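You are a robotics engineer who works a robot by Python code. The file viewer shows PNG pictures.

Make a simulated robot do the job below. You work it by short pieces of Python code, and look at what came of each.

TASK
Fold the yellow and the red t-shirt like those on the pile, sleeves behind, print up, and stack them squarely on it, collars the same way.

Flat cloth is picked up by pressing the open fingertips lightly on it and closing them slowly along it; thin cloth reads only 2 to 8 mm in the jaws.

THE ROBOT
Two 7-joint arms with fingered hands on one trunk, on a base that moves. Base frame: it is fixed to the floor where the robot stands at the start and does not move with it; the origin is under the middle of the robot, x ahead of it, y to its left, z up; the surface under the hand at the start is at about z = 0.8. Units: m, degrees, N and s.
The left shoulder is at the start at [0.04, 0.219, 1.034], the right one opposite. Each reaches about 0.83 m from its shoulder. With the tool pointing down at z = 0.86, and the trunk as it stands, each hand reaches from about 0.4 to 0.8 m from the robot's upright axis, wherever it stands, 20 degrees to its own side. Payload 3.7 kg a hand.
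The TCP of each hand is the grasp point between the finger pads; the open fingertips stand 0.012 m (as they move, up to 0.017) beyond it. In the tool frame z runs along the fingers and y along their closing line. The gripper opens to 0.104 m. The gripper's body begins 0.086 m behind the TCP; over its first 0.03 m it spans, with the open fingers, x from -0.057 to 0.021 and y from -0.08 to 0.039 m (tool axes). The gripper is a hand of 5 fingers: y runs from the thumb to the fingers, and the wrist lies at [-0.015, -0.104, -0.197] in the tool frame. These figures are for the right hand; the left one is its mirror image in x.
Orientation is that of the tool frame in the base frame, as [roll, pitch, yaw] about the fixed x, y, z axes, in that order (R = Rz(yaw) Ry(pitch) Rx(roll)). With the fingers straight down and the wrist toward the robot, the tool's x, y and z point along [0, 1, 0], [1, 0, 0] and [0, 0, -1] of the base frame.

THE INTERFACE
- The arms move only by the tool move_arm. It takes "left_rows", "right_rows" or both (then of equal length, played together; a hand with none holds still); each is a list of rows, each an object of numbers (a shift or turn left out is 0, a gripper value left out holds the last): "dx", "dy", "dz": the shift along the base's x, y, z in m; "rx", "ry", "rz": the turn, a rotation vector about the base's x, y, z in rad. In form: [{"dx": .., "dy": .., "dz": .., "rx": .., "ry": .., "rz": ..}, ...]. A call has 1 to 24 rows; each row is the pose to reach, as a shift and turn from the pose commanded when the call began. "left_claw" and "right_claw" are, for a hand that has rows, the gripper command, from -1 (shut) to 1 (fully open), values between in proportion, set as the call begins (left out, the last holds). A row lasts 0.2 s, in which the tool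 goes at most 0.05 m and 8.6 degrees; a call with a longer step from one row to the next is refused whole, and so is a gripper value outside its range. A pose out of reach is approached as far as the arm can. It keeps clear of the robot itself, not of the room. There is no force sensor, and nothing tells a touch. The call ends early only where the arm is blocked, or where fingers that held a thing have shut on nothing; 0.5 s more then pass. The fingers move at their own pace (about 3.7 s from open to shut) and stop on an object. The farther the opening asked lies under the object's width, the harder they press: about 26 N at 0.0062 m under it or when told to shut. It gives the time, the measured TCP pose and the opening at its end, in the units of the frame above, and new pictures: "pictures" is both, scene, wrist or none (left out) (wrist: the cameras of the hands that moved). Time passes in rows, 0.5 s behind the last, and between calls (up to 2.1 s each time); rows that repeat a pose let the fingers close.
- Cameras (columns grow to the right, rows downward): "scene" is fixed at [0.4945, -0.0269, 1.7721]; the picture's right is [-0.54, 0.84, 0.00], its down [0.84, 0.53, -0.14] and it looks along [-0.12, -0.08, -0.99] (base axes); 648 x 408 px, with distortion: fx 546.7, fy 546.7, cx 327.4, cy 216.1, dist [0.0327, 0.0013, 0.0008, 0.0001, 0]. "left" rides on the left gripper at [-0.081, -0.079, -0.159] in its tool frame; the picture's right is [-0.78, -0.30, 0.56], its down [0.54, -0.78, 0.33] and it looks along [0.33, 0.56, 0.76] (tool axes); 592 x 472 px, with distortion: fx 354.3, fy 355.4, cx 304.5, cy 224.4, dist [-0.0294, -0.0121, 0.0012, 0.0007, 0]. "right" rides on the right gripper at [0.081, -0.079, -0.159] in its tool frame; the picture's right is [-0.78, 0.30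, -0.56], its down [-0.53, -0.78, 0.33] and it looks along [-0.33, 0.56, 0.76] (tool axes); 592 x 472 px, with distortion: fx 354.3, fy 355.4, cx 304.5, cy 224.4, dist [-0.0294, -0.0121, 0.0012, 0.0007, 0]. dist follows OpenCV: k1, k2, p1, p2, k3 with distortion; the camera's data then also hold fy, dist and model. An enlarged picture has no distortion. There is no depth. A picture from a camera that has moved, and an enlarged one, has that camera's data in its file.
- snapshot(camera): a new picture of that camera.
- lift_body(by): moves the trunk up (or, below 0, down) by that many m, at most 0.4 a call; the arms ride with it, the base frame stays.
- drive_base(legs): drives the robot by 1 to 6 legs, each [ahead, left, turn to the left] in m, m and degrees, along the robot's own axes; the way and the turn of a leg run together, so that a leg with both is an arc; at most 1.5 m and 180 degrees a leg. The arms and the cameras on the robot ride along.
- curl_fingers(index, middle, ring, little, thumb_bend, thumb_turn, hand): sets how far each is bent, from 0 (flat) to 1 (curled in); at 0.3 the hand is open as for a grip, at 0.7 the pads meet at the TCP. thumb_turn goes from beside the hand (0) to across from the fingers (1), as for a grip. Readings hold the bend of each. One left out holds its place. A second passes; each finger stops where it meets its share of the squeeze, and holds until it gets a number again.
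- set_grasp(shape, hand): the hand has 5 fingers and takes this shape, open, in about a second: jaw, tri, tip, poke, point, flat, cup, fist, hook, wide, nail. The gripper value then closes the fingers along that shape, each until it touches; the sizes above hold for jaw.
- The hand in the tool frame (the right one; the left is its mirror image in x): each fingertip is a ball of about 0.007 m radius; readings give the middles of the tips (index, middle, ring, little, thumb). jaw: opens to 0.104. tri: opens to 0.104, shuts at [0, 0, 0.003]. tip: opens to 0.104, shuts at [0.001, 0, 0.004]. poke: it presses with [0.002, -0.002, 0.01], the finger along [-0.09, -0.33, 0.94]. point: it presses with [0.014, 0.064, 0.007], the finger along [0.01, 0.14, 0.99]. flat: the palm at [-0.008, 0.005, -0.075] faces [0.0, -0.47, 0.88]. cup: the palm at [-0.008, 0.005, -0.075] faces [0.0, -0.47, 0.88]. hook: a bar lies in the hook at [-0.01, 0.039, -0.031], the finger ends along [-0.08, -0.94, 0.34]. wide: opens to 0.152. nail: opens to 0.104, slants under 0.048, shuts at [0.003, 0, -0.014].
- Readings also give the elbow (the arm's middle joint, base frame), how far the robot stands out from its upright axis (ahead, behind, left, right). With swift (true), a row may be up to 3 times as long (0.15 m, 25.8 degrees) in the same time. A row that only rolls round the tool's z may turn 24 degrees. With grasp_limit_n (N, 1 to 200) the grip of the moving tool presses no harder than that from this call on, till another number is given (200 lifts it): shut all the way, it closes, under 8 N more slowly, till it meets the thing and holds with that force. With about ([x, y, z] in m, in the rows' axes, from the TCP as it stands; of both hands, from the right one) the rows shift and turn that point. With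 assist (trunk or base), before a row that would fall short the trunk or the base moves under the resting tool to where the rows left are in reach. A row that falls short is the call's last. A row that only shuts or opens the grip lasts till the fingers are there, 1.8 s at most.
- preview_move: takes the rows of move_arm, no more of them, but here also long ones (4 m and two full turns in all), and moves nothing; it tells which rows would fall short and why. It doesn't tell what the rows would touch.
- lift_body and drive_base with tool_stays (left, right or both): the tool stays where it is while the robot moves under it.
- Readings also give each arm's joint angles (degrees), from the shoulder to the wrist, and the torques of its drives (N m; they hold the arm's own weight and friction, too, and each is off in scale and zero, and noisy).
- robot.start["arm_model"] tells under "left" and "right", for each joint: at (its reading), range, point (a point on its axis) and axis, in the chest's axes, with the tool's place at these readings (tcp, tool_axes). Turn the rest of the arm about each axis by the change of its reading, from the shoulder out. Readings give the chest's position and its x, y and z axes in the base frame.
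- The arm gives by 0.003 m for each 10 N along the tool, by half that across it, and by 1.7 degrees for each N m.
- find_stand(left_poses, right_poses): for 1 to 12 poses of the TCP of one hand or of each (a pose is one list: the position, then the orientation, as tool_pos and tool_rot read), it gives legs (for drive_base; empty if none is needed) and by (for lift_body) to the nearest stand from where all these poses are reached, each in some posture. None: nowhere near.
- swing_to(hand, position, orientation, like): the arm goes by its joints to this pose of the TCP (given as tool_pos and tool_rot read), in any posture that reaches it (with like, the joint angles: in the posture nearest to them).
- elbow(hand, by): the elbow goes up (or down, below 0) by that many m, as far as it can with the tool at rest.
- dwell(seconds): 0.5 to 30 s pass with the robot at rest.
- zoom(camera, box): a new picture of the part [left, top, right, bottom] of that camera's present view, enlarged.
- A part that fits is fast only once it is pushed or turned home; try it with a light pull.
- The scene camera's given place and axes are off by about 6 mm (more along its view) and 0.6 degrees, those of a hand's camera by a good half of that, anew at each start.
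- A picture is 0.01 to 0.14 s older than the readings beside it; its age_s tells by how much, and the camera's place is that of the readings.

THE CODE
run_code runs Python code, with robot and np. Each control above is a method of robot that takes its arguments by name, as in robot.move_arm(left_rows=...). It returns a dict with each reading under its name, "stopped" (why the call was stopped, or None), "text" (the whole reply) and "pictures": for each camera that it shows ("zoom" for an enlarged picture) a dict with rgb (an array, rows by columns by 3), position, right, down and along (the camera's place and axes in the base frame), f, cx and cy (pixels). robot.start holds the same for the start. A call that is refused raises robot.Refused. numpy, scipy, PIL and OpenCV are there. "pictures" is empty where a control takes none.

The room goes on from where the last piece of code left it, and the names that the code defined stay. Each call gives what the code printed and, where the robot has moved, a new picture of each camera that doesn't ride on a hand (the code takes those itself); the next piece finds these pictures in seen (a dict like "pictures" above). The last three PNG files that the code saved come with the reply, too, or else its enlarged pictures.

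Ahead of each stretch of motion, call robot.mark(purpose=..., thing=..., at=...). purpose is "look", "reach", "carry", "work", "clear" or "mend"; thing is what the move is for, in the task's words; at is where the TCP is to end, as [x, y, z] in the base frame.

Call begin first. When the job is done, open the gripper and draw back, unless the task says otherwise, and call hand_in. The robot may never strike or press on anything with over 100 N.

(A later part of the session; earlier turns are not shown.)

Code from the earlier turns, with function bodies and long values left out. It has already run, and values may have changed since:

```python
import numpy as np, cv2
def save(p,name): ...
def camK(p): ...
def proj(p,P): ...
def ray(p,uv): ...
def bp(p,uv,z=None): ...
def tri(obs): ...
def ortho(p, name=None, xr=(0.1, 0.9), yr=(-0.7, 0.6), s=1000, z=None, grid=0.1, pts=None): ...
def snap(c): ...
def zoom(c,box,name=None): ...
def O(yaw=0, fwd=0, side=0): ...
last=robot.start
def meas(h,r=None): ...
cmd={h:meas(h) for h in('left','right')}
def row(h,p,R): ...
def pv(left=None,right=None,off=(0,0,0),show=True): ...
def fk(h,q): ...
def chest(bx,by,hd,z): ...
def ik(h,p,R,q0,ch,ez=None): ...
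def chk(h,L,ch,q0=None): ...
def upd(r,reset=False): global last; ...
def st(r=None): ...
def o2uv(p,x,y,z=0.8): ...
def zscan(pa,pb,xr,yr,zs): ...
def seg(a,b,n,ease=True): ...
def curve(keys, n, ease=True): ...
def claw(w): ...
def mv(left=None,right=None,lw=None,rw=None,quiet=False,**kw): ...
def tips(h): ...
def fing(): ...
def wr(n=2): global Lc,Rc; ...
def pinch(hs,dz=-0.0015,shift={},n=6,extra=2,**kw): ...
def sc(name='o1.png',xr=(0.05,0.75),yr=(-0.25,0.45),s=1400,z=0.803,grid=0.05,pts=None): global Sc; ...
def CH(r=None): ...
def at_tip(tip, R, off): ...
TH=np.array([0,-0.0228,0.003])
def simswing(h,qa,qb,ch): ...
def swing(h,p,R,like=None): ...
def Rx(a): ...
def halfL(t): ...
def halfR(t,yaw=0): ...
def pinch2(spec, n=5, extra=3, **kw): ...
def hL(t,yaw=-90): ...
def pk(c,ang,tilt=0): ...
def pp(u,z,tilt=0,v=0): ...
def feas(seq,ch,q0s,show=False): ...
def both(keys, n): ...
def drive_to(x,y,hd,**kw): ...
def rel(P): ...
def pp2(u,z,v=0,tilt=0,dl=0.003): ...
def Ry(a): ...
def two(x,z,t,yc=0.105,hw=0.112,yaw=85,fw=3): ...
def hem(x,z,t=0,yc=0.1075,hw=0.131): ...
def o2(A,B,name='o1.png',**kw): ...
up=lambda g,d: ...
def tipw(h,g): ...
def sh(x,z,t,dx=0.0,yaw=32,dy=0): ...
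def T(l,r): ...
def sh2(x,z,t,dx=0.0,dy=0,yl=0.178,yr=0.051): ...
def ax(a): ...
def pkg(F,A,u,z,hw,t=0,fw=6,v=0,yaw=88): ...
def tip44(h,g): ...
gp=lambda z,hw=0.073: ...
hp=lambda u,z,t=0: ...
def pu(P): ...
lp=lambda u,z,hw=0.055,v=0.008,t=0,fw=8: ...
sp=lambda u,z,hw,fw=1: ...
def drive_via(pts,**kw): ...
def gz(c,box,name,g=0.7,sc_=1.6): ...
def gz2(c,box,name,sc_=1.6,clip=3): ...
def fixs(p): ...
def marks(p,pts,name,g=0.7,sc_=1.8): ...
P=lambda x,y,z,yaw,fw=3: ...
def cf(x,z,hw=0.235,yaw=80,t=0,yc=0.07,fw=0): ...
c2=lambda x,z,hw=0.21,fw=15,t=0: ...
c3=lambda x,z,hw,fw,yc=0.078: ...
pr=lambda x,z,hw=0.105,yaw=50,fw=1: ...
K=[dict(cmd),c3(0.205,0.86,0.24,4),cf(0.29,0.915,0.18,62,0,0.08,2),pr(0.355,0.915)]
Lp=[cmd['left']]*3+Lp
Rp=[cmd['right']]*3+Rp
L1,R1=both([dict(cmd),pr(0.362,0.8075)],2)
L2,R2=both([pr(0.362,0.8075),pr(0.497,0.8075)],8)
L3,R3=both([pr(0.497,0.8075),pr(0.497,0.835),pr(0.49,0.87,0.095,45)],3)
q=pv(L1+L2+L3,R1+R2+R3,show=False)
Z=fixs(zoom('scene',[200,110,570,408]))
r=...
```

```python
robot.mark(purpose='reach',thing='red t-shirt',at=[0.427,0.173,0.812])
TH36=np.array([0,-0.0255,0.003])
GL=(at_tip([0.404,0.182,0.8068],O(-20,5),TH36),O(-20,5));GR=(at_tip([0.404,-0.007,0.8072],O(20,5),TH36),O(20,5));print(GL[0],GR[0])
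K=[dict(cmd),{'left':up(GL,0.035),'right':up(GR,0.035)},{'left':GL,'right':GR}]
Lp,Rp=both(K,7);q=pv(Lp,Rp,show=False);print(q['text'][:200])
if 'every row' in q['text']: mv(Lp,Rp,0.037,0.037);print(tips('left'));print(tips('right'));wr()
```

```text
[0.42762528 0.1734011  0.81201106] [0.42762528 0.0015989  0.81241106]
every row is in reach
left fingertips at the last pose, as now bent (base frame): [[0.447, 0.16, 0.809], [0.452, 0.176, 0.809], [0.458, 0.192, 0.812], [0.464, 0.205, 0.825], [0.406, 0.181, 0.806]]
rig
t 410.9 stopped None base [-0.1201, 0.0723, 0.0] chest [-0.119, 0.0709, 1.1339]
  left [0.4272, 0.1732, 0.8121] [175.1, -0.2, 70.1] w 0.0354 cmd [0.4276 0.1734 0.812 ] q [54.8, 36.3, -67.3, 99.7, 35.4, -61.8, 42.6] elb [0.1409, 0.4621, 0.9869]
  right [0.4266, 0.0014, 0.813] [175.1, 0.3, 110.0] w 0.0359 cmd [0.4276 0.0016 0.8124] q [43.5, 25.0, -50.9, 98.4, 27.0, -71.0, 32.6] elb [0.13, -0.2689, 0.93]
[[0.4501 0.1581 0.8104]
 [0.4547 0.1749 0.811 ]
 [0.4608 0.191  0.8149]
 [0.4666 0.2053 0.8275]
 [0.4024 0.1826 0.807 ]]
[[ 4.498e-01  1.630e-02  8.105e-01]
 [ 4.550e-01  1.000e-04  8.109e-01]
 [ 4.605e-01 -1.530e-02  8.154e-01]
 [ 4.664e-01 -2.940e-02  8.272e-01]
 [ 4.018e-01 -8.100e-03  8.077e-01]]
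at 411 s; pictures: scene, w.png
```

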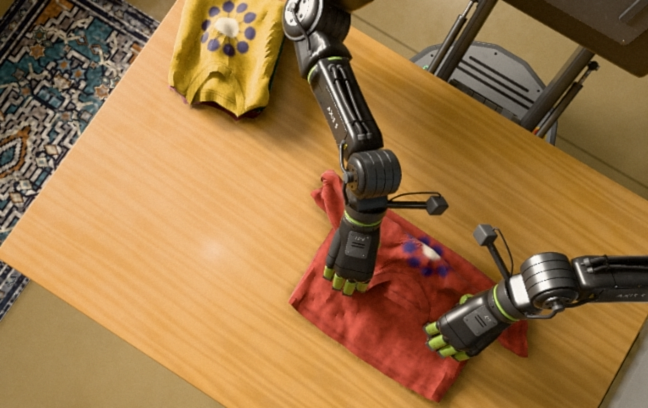

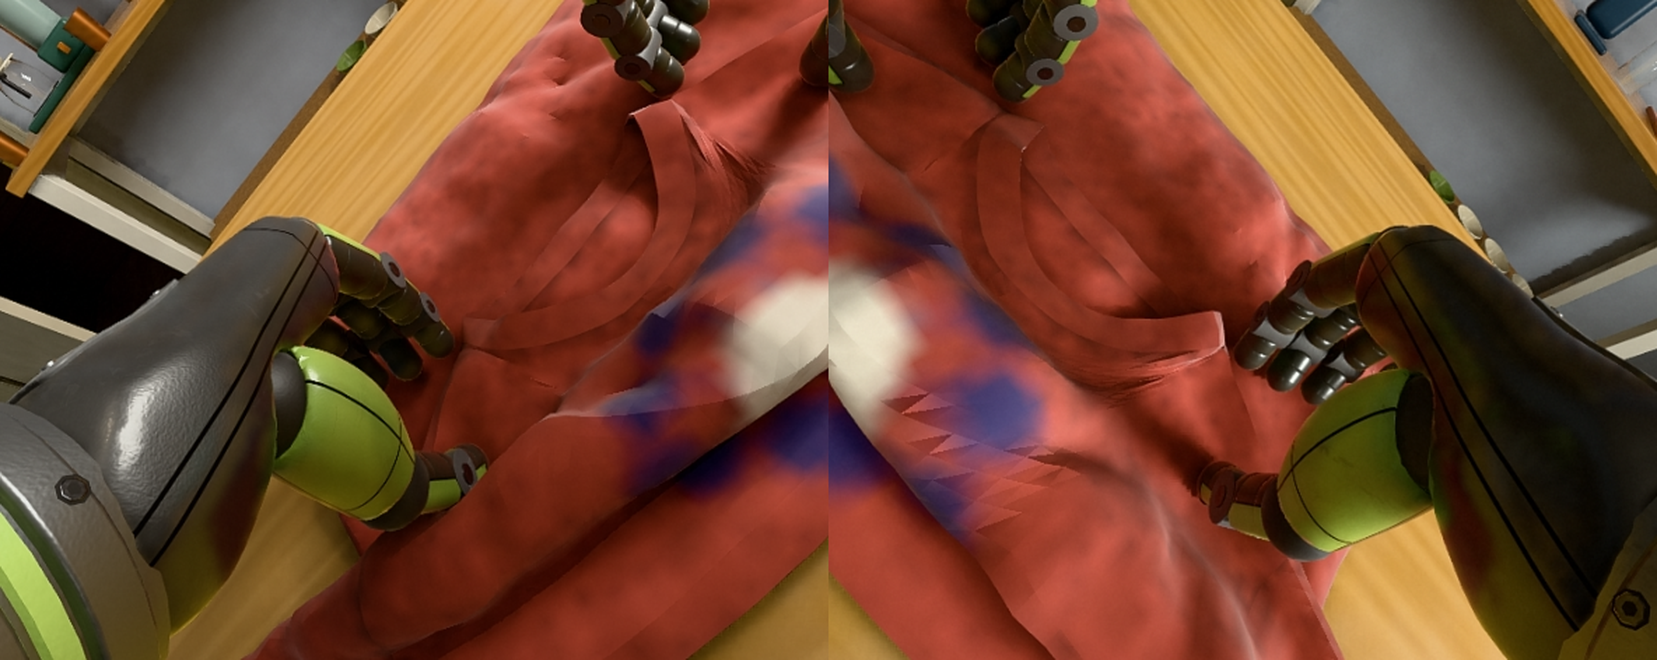

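```python
robot.mark(purpose='work',thing='red t-shirt',at=[0.40,0.177,0.86])
pinch2({'left':(-0.0015,-0.013),'right':(-0.0015,-0.013)},6,3);print(tips('left'));print(tips('right'))
fl=lambda x,z,t=0,hw=0.090,yaw=20: cf(x,z,hw,yaw,t,0.0875,5)
Lp,Rp=both([dict(cmd),fl(0.405,0.86)],3);mv(Lp,Rp);wr()
```

```text
t 413.2 stopped None base [-0.1201, 0.0723, 0.0] chest [-0.1187, 0.0709, 1.1338]
  left [0.4153, 0.1774, 0.81] [175.2, -0.2, 70.0] w 0.0 cmd [0.4154 0.1778 0.8105] q [53.6, 37.9, -67.2, 102.6, 34.6, -62.3, 43.7] elb [0.1342, 0.4701, 0.9851]
  right [0.4158, -0.003, 0.8108] [175.1, 0.3, 110.1] w 0.0 cmd [ 0.4154 -0.0028  0.8109] q [42.0, 26.5, -50.7, 101.1, 26.6, -71.6, 33.3] elb [0.1231, -0.276, 0.927]
[[0.4152 0.1699 0.8055]
 [0.422  0.1896 0.8065]
 [0.4248 0.2033 0.8095]
 [0.431  0.2165 0.8224]
 [0.4171 0.1803 0.8083]]
[[ 0.4162  0.0045  0.8074]
 [ 0.4229 -0.0134  0.8066]
 [ 0.4237 -0.0287  0.811 ]
 [ 0.4315 -0.0427  0.8228]
 [ 0.4134 -0.0048  0.8078]]
t 414.4 stopped None base [-0.1202, 0.0723, 0.0] chest [-0.1187, 0.0709, 1.1338]
  left [0.405, 0.1772, 0.8594] [175.2, -0.1, 70.1] w 0.0 cmd [0.405  0.1775 0.86  ] q [57.3, 39.3, -64.6, 108.5, 38.9, -69.2, 44.2] elb [0.1401, 0.477, 1.0029]
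  right [0.4042, -0.0034, 0.8593] [175.1, 0.3, 109.9] w 0.0 cmd [ 0.405  -0.0025  0.86  ] q [45.3, 27.1, -48.6, 107.2, 29.8, -79.5, 34.5] elb [0.1339, -0.2801, 0.9401]
at 415 s; pictures: scene, w.png
```

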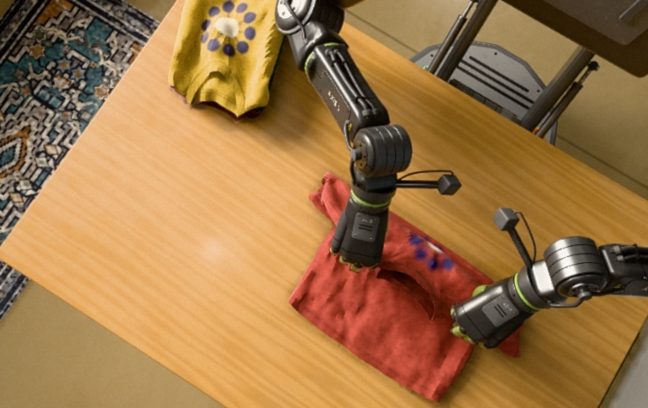

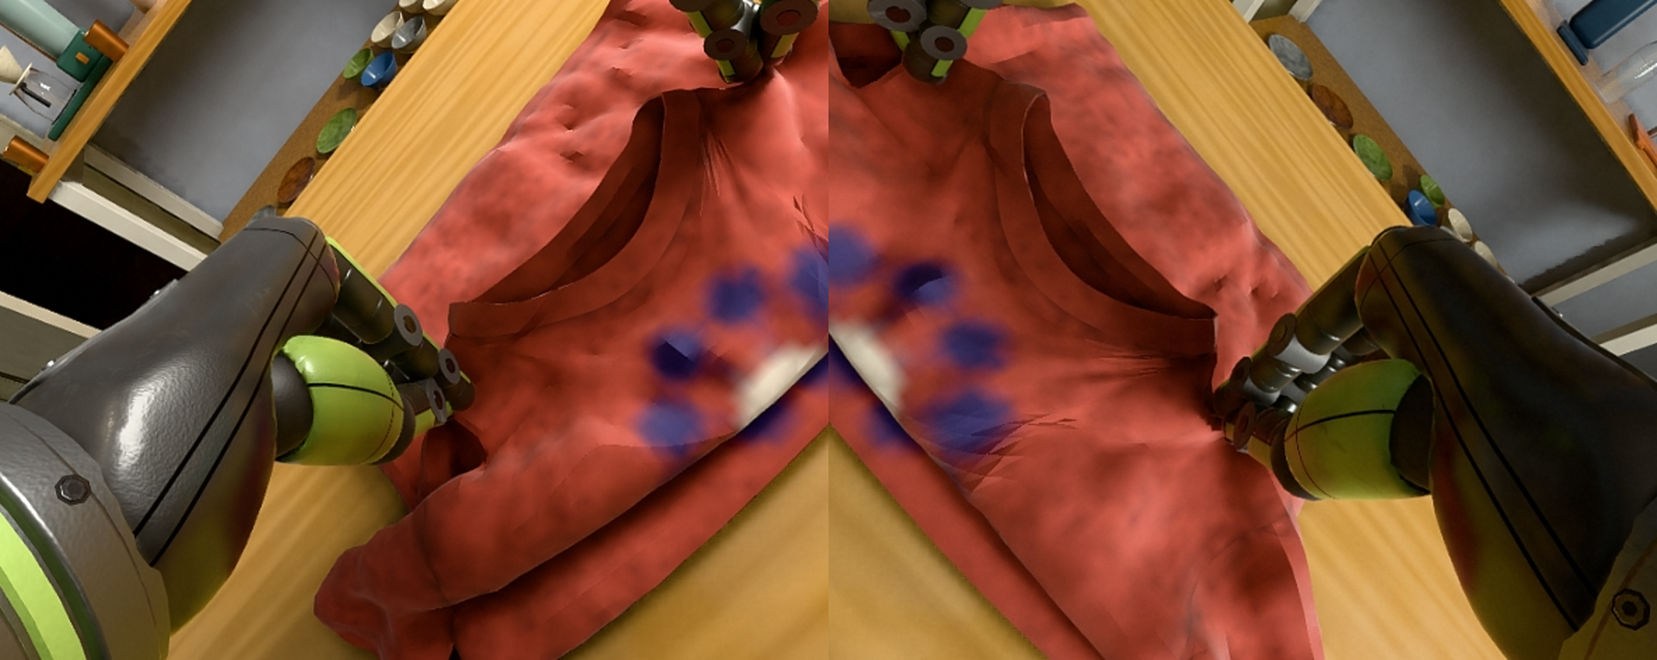

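```python
robot.mark(purpose='work',thing='red t-shirt',at=[0.16,0.177,0.83])
q0={h:last[h+'_joint angles'] for h in('left','right')}
Lp,Rp=both([dict(cmd),fl(0.385,0.925,4),fl(0.355,0.965,8)],5);q=pv(Lp,Rp,show=False);print(q['text'][:100])
for bx in(-0.22,-0.26):
  for t in (15,30): print(bx,t,feas([fl(0.25,0.965,8),fl(0.19,0.9,t*0.7),fl(0.15,0.828,t)],chest(bx,0.07,0,1.134),q0,t==30))
if 'every row' in q['text']: mv(Lp,Rp,quiet=True)
r=robot.drive_base(legs=[[-0.125,0,0]]);upd(r,True);st();wr()
```

```text
every row is in reach
left fingertips at the last pose, as now bent (base frame): [[0.353, 0.171, 0.
-0.22 15 (np.float64(0.001), {'left': (3, np.float64(0.97)), 'right': (5, np.float64(0.9))})
left [0.25  0.178 0.965] err 0.000 0.0 [ 63  44 -59 128  40 -82  52] elb [0.04 0.5  1.04]
left [0.19  0.178 0.9  ] err 0.009 0.7 [  76   50 -102  141    4  -76   83] elb [0.03 0.52 1.08]
left [0.15  0.178 0.828] err 0.000 0.0 [  58   48 -115  139  -33  -84   90] elb [0.01 0.51 1.01]
right [ 0.25  -0.003  0.965] err 0.000 0.0 [ 51  28 -45 126  30 -95  41] elb [ 0.05 -0.29  0.97]
right [ 0.19  -0.003  0.9  ] err 0.000 0.0 [ 33  36 -58 141  -2 -85  48] elb [-0.03 -0.32  0.92]
right [ 0.15  -0.003  0.828] err 0.000 0.0 [ 17  41 -70 137 -35 -71  60] elb [-0.1  -0.34  0.89]
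-0.22 30 (np.float64(0.011), {'left': (3, np.float64(1.01)), 'right': (3, np.float64(0.89))})
-0.26 15 (np.float64(0.0), {'left': (9, np.float64(0.96)), 'right': (11, np.float64(0.9))})
left [0.25  0.178 0.965] err 0.000 0.0 [ 65  42 -60 120  41 -78  47] elb [0.01 0.49 1.04]
left [0.19  0.178 0.9  ] err 0.000 0.0 [ 46  48 -66 136   7 -73  58] elb [-0.05  0.51  0.99]
left [0.15  0.178 0.828] err 0.000 0.0 [ 30  50 -75 134 -28 -67  70] elb [-0.11  0.52  0.95]
right [ 0.25  -0.003  0.965] err 0.000 0.0 [ 53  27 -45 118  31 -90  37] elb [ 0.02 -0.28  0.97]
right [ 0.19  -0.003  0.9  ] err 0.000 0.0 [ 34  34 -54 134   3 -80  45] elb [-0.06 -0.31  0.92]
right [ 0.15  -0.003  0.828] err 0.000 0.0 [ 18  38 -63 132 -29 -66  56] elb [-0.13 -0.33  0.89]
-0.26 30 (np.float64(0.0), {'left': (8, np.float64(0.95)), 'right': (10, np.float64(0.89))})
t 418.0 stopped None base [-0.2478, 0.0686, -0.1] chest [-0.2441, 0.071, 1.1348]
  left [0.2302, 0.1768, 0.9634] [167.7, -2.9, 70.3] w 0.0 cmd [0.2302 0.1768 0.9634] q [63.9, 43.8, -59.9, 127.6, 39.8, -82.4, 51.5] elb [0.0162, 0.496, 1.038]
  right [0.2303, -0.0038, 0.9642] [167.4, 2.9, 109.6] w 0.0 cmd [ 0.2303 -0.0038  0.9642] q [50.7, 28.4, -44.9, 126.0, 29.8, -94.7, 40.4] elb [0.0231, -0.2869, 0.965]
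at 419 s; pictures: scene, w.png
```

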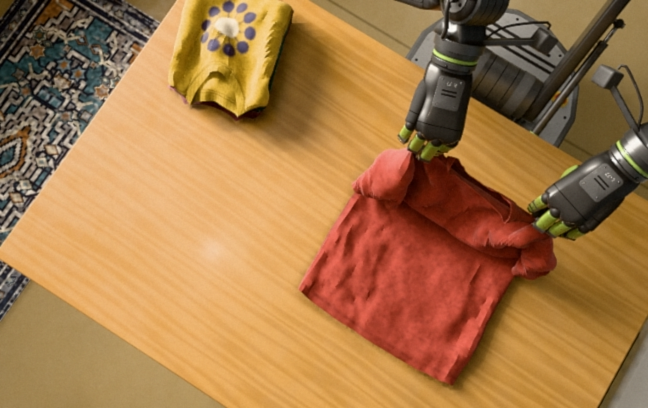

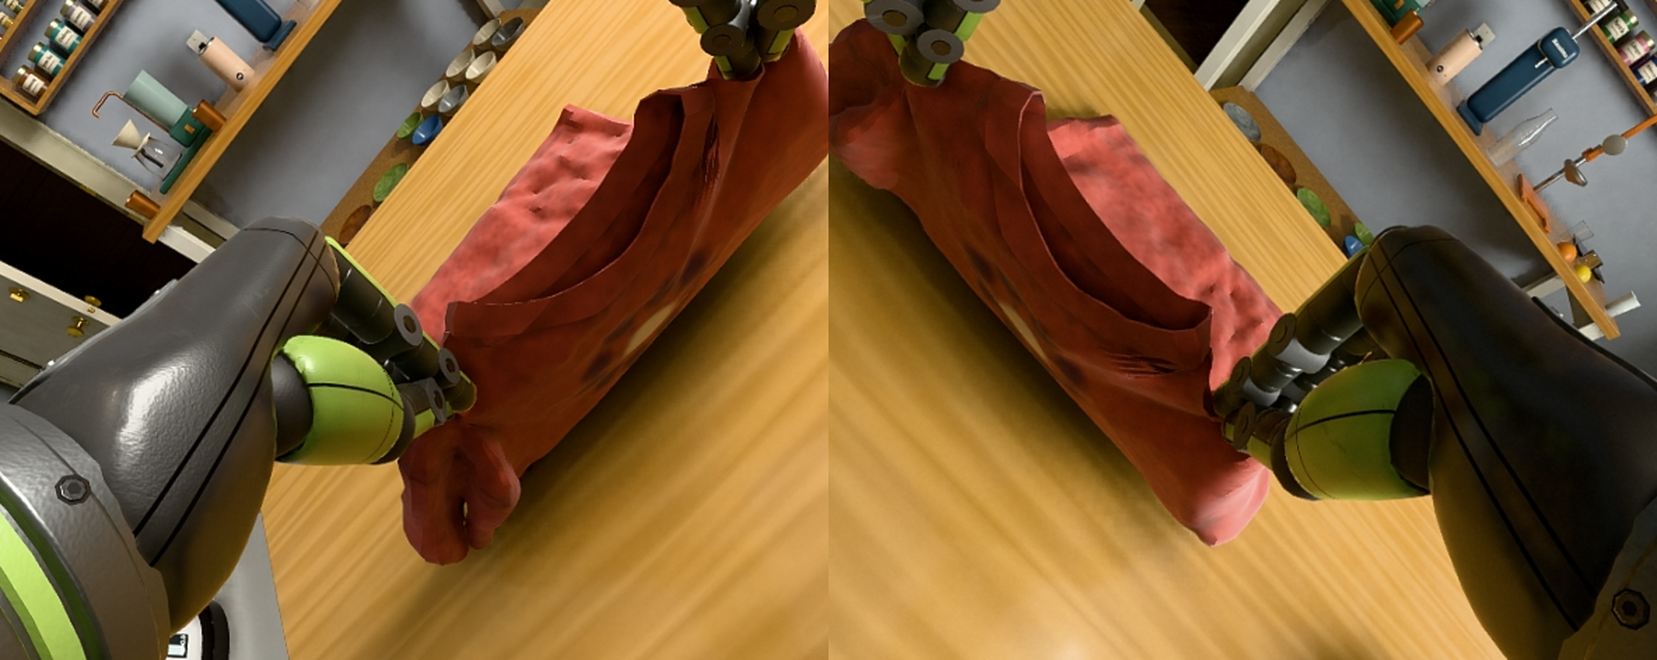

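```python
Lp,Rp=both([dict(cmd),fl(0.175,0.91,14),fl(0.135,0.832,22)],7);q=pv(Lp,Rp,show=False);print(q['text'][:300])
if 'every row' in q['text']: mv(Lp,Rp)
wr();Z=fixs(zoom('scene',[250,60,620,408]));ortho(Z,'o1.png',xr=(0.03,0.58),yr=(-0.22,0.36),s=1800,z=0.805,grid=0.05)
```

```text
every row is in reach
left fingertips at the last pose, as now bent (base frame): [[0.134, 0.171, 0.828], [0.144, 0.189, 0.831], [0.144, 0.204, 0.836], [0.145, 0.217, 0.849], [0.138, 0.18, 0.832]]
right fingertips at the last pose, as now bent (base frame): [[0.137, 0.005, 0.829], [0.143, -0.013, 0.
t 421.6 stopped None base [-0.2478, 0.0686, -0.1] chest [-0.2453, 0.0709, 1.1343]
  left [0.1363, 0.1781, 0.8325] [154.4, -7.3, 71.2] w 0.0 cmd [0.135  0.1775 0.832 ] q [33.8, 50.9, -77.5, 140.2, -16.7, -73.1, 67.5] elb [-0.0821, 0.5229, 0.9589]
  right [0.1356, -0.0024, 0.8326] [154.4, 7.2, 108.9] w 0.0 cmd [ 0.135  -0.0025  0.832 ] q [20.8, 39.1, -64.3, 138.2, -18.0, -75.0, 53.6] elb [-0.1071, -0.3351, 0.8969]
at 422 s; pictures: scene, w.png, o1.png
```

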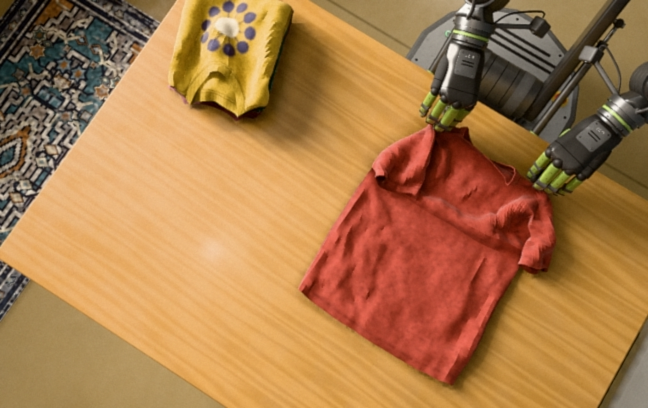

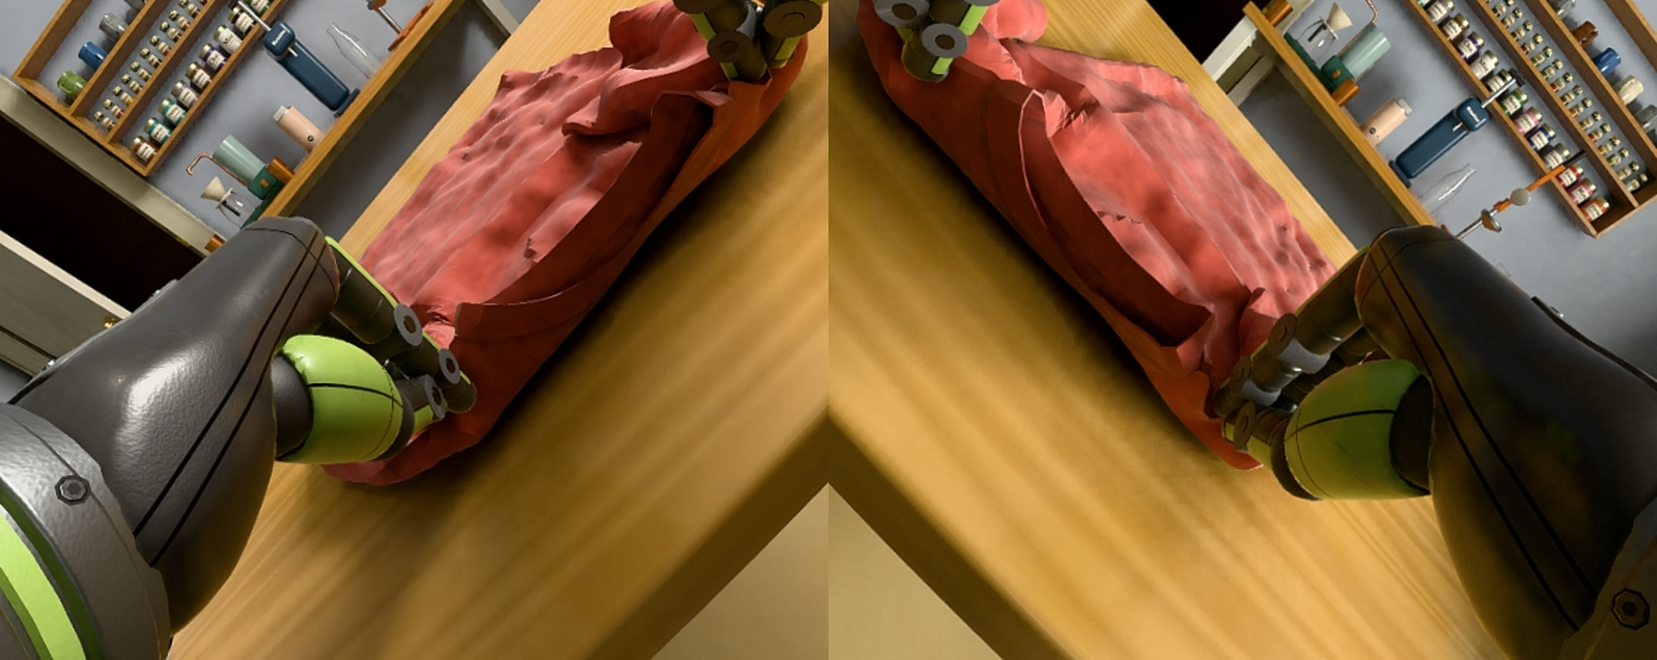

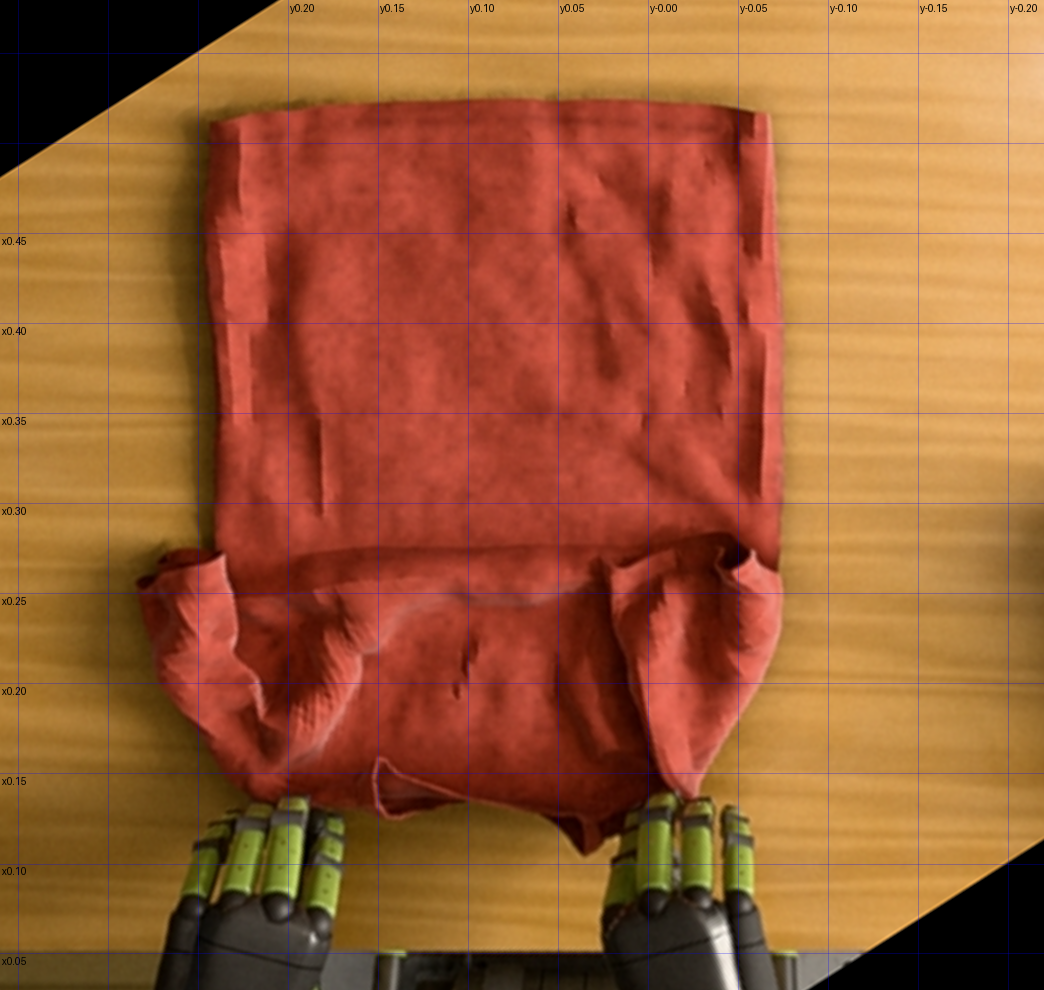

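```python
r=robot.drive_base(legs=[[-0.025,0,0]]);upd(r,True)
x0=cmd['left'][0][0];print(x0)
Lp,Rp=both([dict(cmd),fl(x0-0.002,0.819,18)],2);mv(Lp,Rp,quiet=True)
robot.mark(purpose='clear',thing='red t-shirt',at=[0.1,0.19,0.9])
K=[dict(cmd),fl(x0-0.025,0.82,5,0.085,24),fl(x0-0.03,0.85,0,0.09,32),cf(x0-0.01,0.91,0.115,45,0,0.0875,3)]
Lp,Rp=both(K,8);Lp=[cmd['left']]*3+Lp;Rp=[cmd['right']]*3+Rp
q=pv(Lp,Rp,show=False);print(q['text'][:300])
if 'every row' in q['text']: mv(Lp,Rp,0.03,0.03)
wr();Z=fixs(zoom('scene',[250,60,620,408]));ortho(Z,'o1.png',xr=(0.03,0.58),yr=(-0.22,0.36),s=1800,z=0.805,grid=0.05)
```

```text
0.1104
every row is in reach
left fingertips at the last pose, as now bent (base frame): [[0.096, 0.197, 0.906], [0.11, 0.211, 0.906], [0.12, 0.222, 0.909], [0.131, 0.231, 0.921], [0.106, 0.199, 0.91]]
right fingertips at the last pose, as now bent (base frame): [[0.098, -0.02, 0.906], [0.111, -0.033, 0.90
t 428.4 stopped None base [-0.2697, 0.068, -0.2] chest [-0.2698, 0.0711, 1.1353]
  left [0.1001, 0.2024, 0.9097] [177.3, 0.0, 44.9] w 0.0289 cmd [0.1004 0.2025 0.91  ] q [62.2, 62.4, -67.0, 136.9, 61.3, -62.3, 29.7] elb [-0.0819, 0.5619, 1.0669]
  right [0.0997, -0.0268, 0.9091] [177.1, -0.1, 135.1] w 0.0308 cmd [ 0.1004 -0.0275  0.91  ] q [45.3, 47.7, -47.8, 136.5, 54.9, -78.4, 27.0] elb [-0.063, -0.374, 0.9881]
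at 428 s; pictures: scene, w.png, o1.png
```

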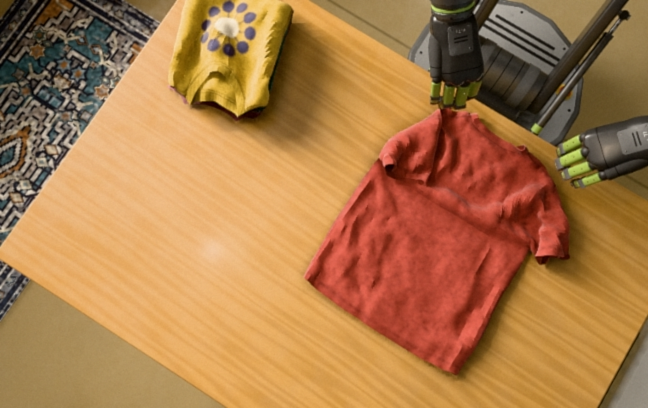

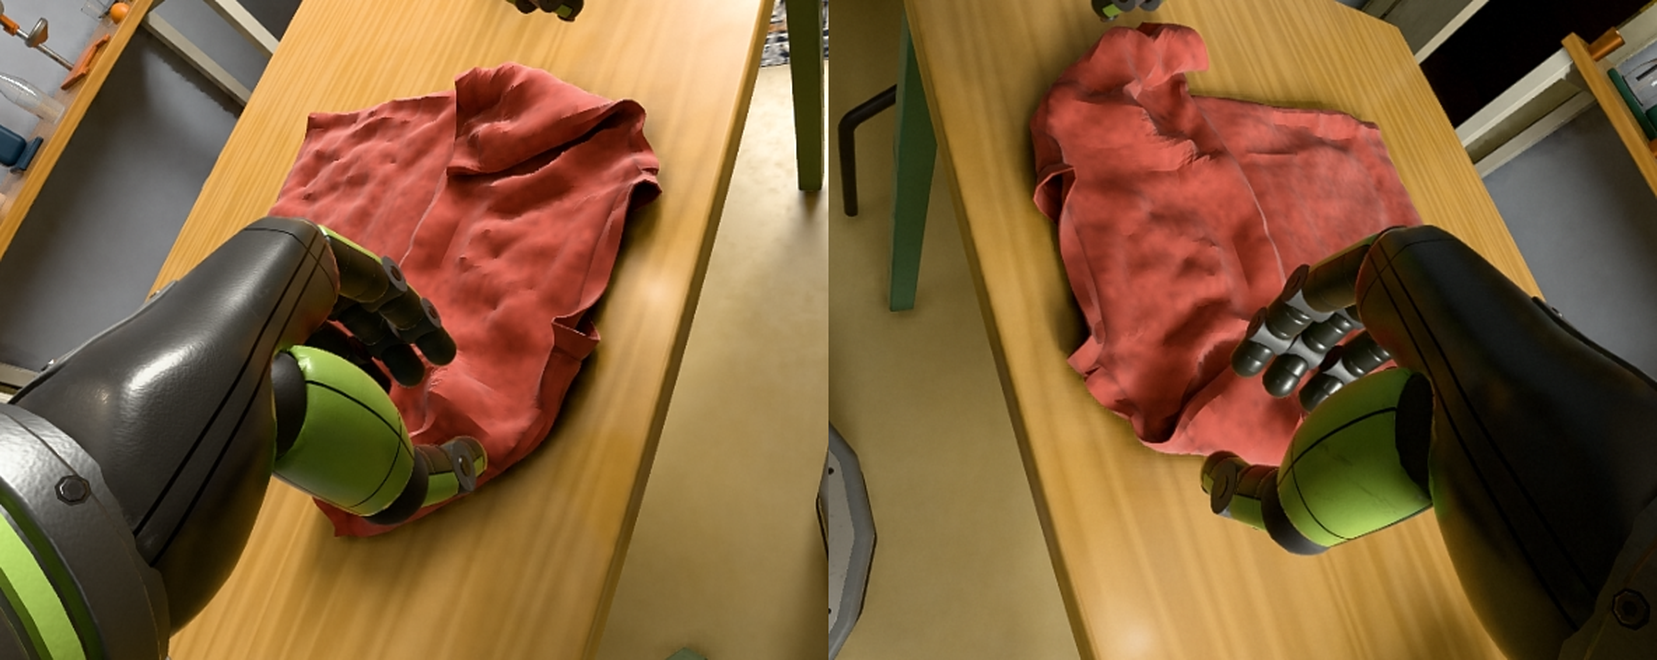

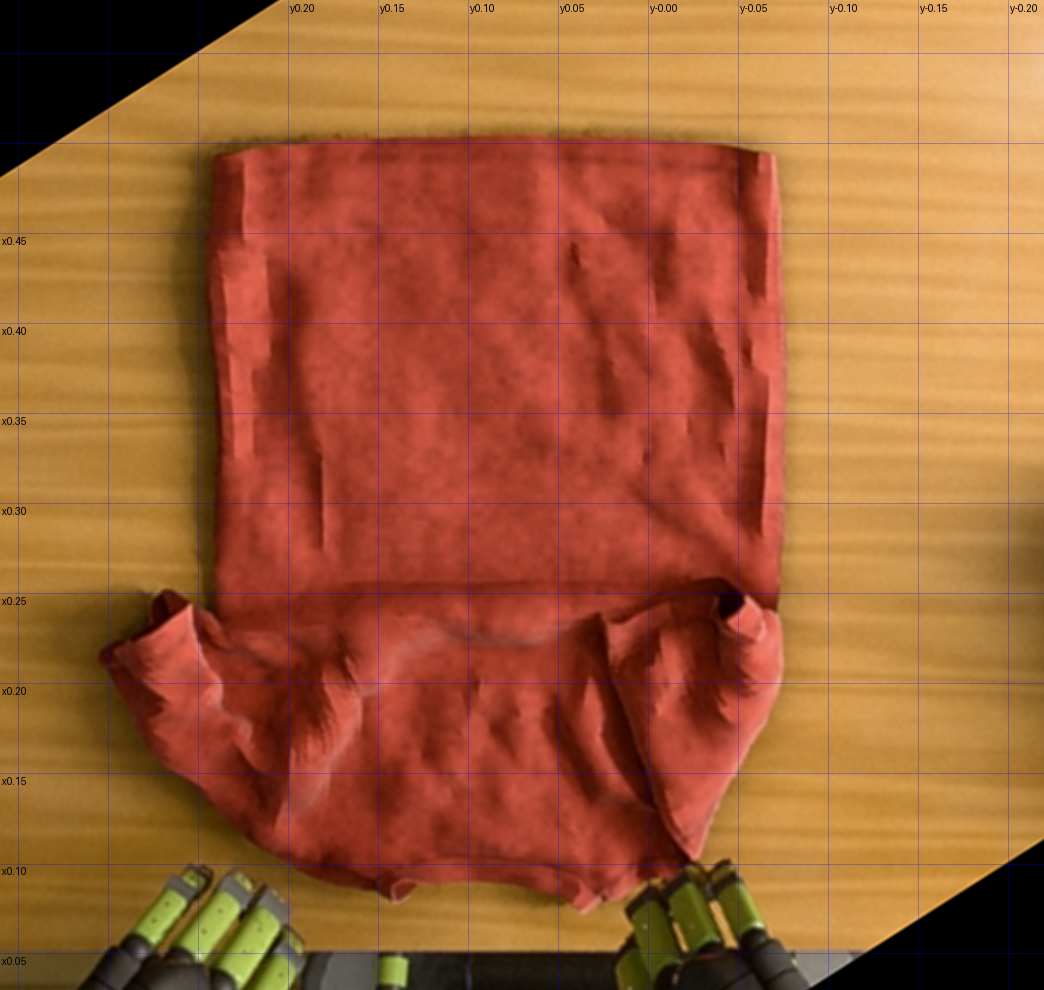

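```python
robot.mark(purpose='work',thing='red t-shirt',at=[0.43,0.09,0.808])
drive_to(-0.155,0.04,0)
q0={h:last[h+'_joint angles'] for h in('left','right')}
A=lambda xl,z:{'left':P(xl,0.09,z,-62,1),'right':P(0.165,0.078,z+0.001,35,1)}
print(feas([A(0.40,0.86),A(0.40,0.8075),A(0.43,0.8075)],chest(-0.152,0.04,0,1.135),q0,True))
K=[dict(cmd),{'left':P(0.35,0.13,0.895,-56,2),'right':P(0.19,0.01,0.89,38,2)},A(0.40,0.84),A(0.40,0.8075)]
L1,R1=both(K,10);L2,R2=both([A(0.40,0.8075),A(0.424,0.8075)],3)
q=pv(L1+L2,R1+R2,show=False);print(q['text'][:300])
if 'every row' in q['text']: mv(L1+L2,R1+R2)
wr()
```

```text
t 430.3 stopped None base [-0.1528, 0.0434, 0.2] chest [-0.1538, 0.0433, 1.1354]
  left [0.2156, 0.1753, 0.9091] [177.1, 0.0, 45.1] w 0.0289 cmd [0.2156 0.1753 0.9091] q [62.0, 62.5, -67.0, 137.0, 60.9, -62.1, 29.8] elb [0.0311, 0.5351, 1.0661]
  right [0.2161, -0.0533, 0.9094] [177.1, -0.1, 135.3] w 0.0308 cmd [ 0.2161 -0.0533  0.9094] q [45.4, 47.7, -47.8, 136.6, 55.0, -78.5, 27.1] elb [0.0541, -0.4, 0.9879]
left [0.4  0.09 0.86] err 0.000 0.0 [ 66  29 -67  82  78 -60 -16] elb [0.15 0.4  1.03]
left [0.4   0.09  0.808] err 0.000 0.0 [ 62  28 -69  78  76 -55 -20] elb [0.14 0.39 1.  ]
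left [0.43  0.09  0.808] err 0.000 0.0 [ 63  23 -68  68  80 -56 -27] elb [0.16 0.37 1.01]
right [0.165 0.078 0.861] err 0.000 0.0 [ 44  17 -69 133  23 -99  52] elb [ 0.11 -0.25  0.92]
right [0.165 0.078 0.808] err 0.000 0.0 [ 39  20 -74 129  16 -90  51] elb [ 0.08 -0.27  0.9 ]
right [0.165 0.078 0.808] err 0.000 0.0 [ 39  20 -74 129  16 -90  51] elb [ 0.08 -0.27  0.9 ]
(np.float64(0.0), {'left': (46, np.float64(1.0)), 'right': (11, np.float64(0.9))})
every row is in reach
left fingertips at the last pose, as now bent (base frame): [[0.429, 0.068, 0.804], [0.444, 0.076, 0.804], [0.458, 0.084, 0.808], [0.473, 0.089, 0.82], [0.413, 0.111, 0.804]]
right fingertips at the last pose, as now bent (base frame): [[0.18, 0.096, 0.805], [0.189, 0.082, 0.80
t 433.3 stopped None base [-0.1529, 0.0434, 0.2] chest [-0.154, 0.0433, 1.1359]
  left [0.4227, 0.09, 0.8076] [179.1, 0.2, 28.2] w 0.0319 cmd [0.424  0.09   0.8075] q [64.7, 24.1, -70.9, 70.2, 80.5, -54.1, -24.4] elb [0.1551, 0.3749, 1.0151]
  right [0.1643, 0.0783, 0.81] [178.9, 0.3, 125.0] w 0.0313 cmd [0.165  0.078  0.8085] q [38.5, 20.7, -73.4, 129.4, 15.9, -90.4, 50.3] elb [0.078, -0.27, 0.9019]
at 433 s; pictures: scene, w.png
```

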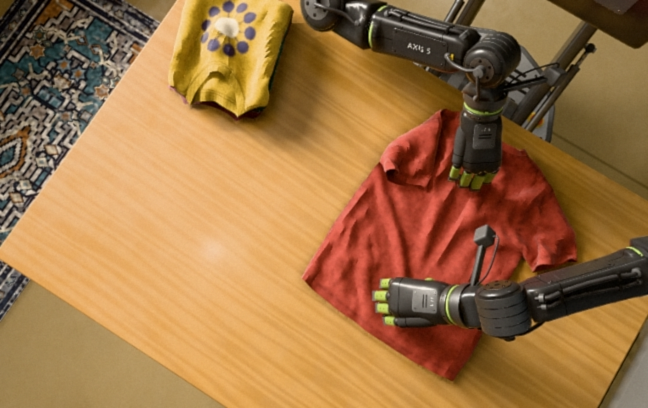

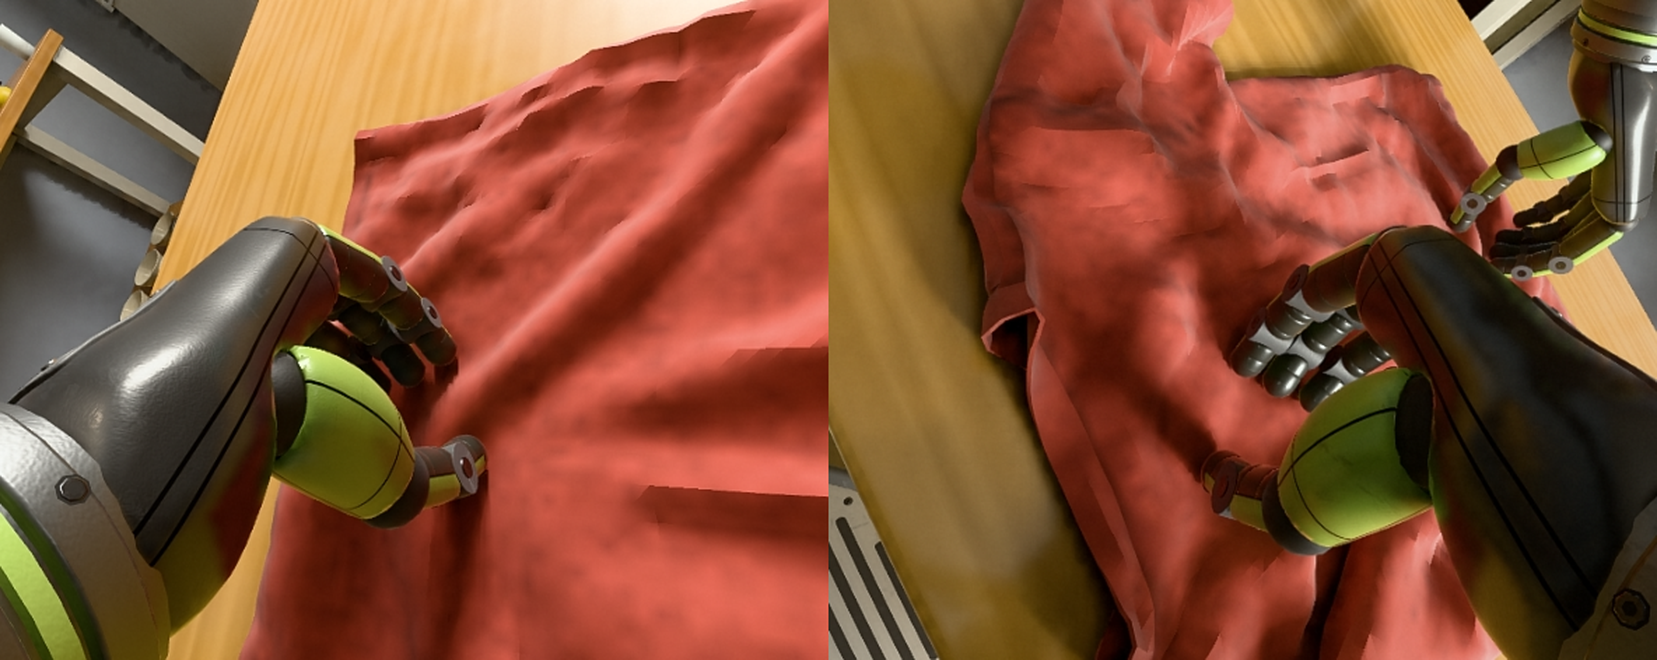

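```python
r=robot.elbow(hand='right',by=0.08);upd(r);st()
Z=fixs(zoom('scene',[250,60,620,408]));ortho(Z,'o1.png',xr=(0.03,0.58),yr=(-0.22,0.36),s=1800,z=0.805,grid=0.05)
Zp2=zoom('scene',[140,0,340,126],'z.png')
```

```text
t 434.7 stopped None base [-0.1528, 0.0434, 0.2] chest [-0.1535, 0.0433, 1.1361]
  left [0.4232, 0.0898, 0.8074] [179.0, 0.1, 28.2] w 0.0232 cmd [0.424  0.09   0.8075] q [64.6, 24.2, -70.9, 70.3, 80.5, -54.0, -24.5] elb [0.1551, 0.3749, 1.0151]
  right [0.1654, 0.0786, 0.8109] [178.7, 0.2, 125.0] w 0.03 cmd [0.165  0.078  0.8085] q [59.1, 23.2, -92.2, 129.4, 22.8, -83.4, 69.9] elb [0.142, -0.282, 0.982]
at 435 s; pictures: scene, o1.png, z.png
```

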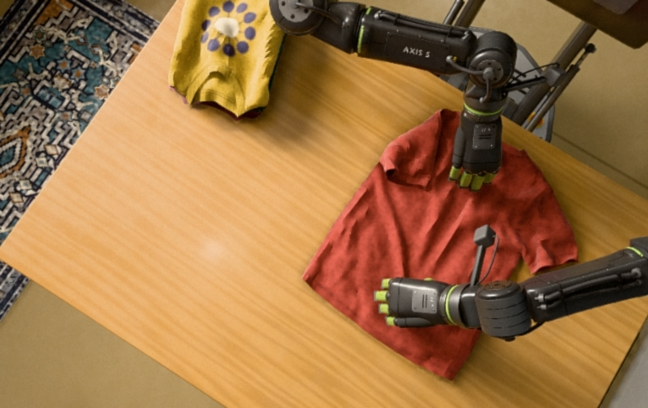

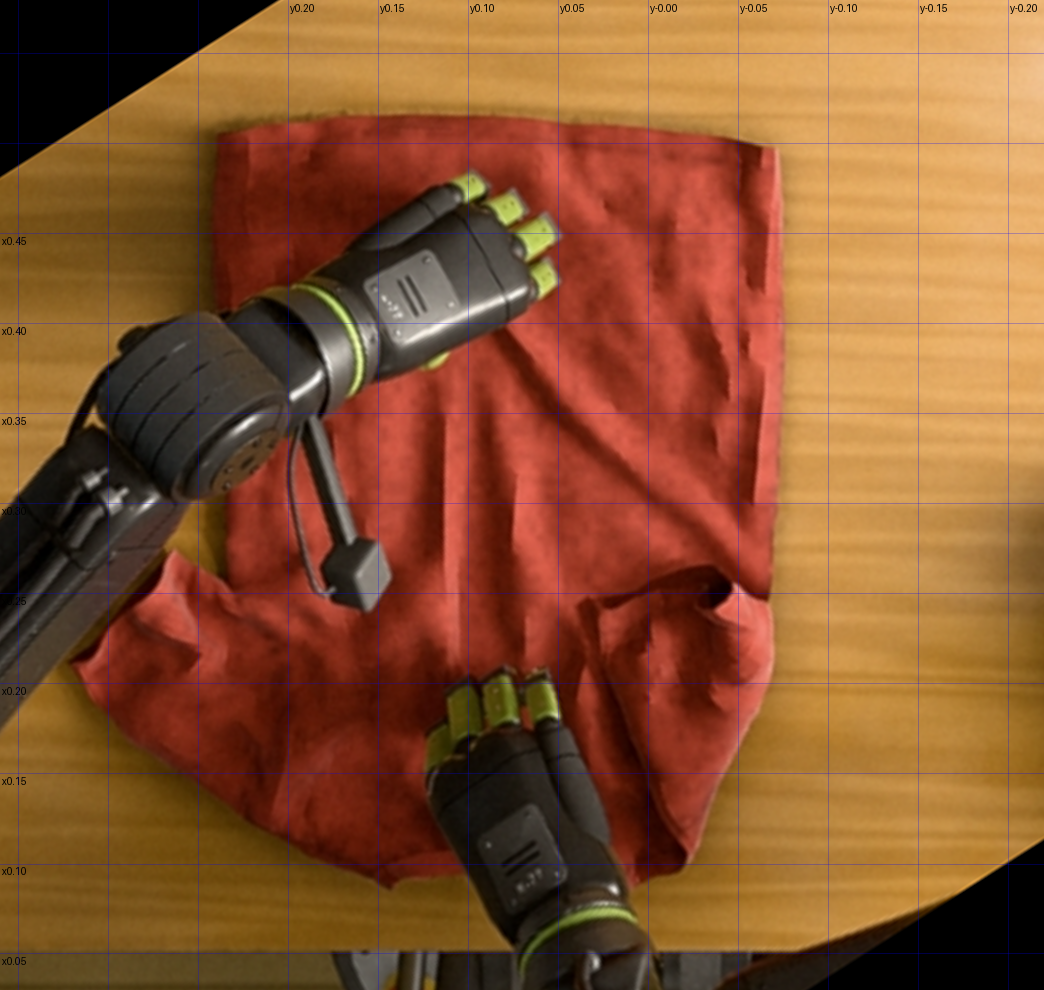

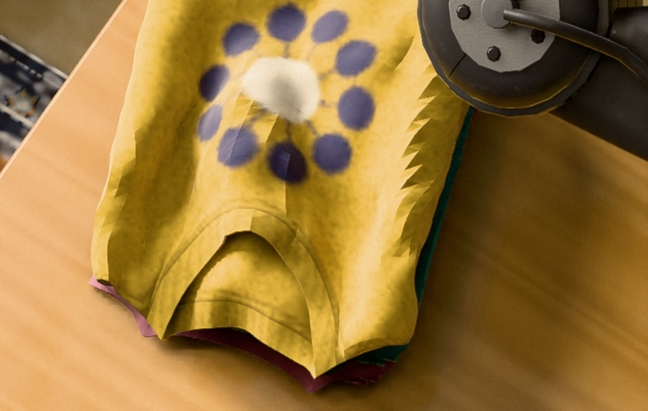

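```python
robot.mark(purpose='reach',thing='red t-shirt',at=[0.475,-0.066,0.808])
TH34=np.array([0,-0.0245,0.003])
GL=(at_tip([0.462,-0.044,0.8045],O(-62,0),TH34),O(-62,0));GR=(at_tip([0.222,0.008,0.8072],O(16,5),TH),O(16,5));print(GL[0],GR[0])
K=[dict(cmd),{'left':P(0.432,0.07,0.85,-62,1),'right':P(0.175,0.07,0.85,33,1)},{'left':up(GL,0.045),'right':up(GR,0.045)}]
Lp,Rp=both(K,8);q=pv(Lp,Rp,show=False);print(q['text'][:100])
if 'every row' in q['text']: mv(Lp,Rp,0.034,0.03)
wr()
o2((Lc,(0.42,0.54),(-0.13,0.03),0.803,list(tipw('left',GL))),(Rc,(0.17,0.30),(-0.06,0.10),0.808,list(tipw('right',GR))),'o1.png',s=4800,grid=0.02)
```

```text
[ 0.47350205 -0.06563222  0.8075    ] [0.24358203 0.01418855 0.81217574]
every row is in reach
left fingertips at the last pose, as now bent (base frame): [[0.476, -0.083, 0
t 436.9 stopped None base [-0.1528, 0.0434, 0.2] chest [-0.1525, 0.0408, 1.1363]
  left [0.4741, -0.0675, 0.8522] [-179.9, -0.1, 28.0] w 0.0332 cmd [ 0.4735 -0.0656  0.8525] q [77.6, -10.2, -74.7, 26.4, 88.2, -54.2, -33.3] elb [0.187, 0.187, 1.076]
  right [0.2437, 0.0124, 0.8573] [175.1, -0.2, 106.0] w 0.03 cmd [0.2436 0.0142 0.8572] q [63.7, 31.7, -83.9, 129.6, 26.5, -88.6, 76.9] elb [0.137, -0.3259, 1.0151]
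at 437 s; pictures: scene, w.png, o1.png
```

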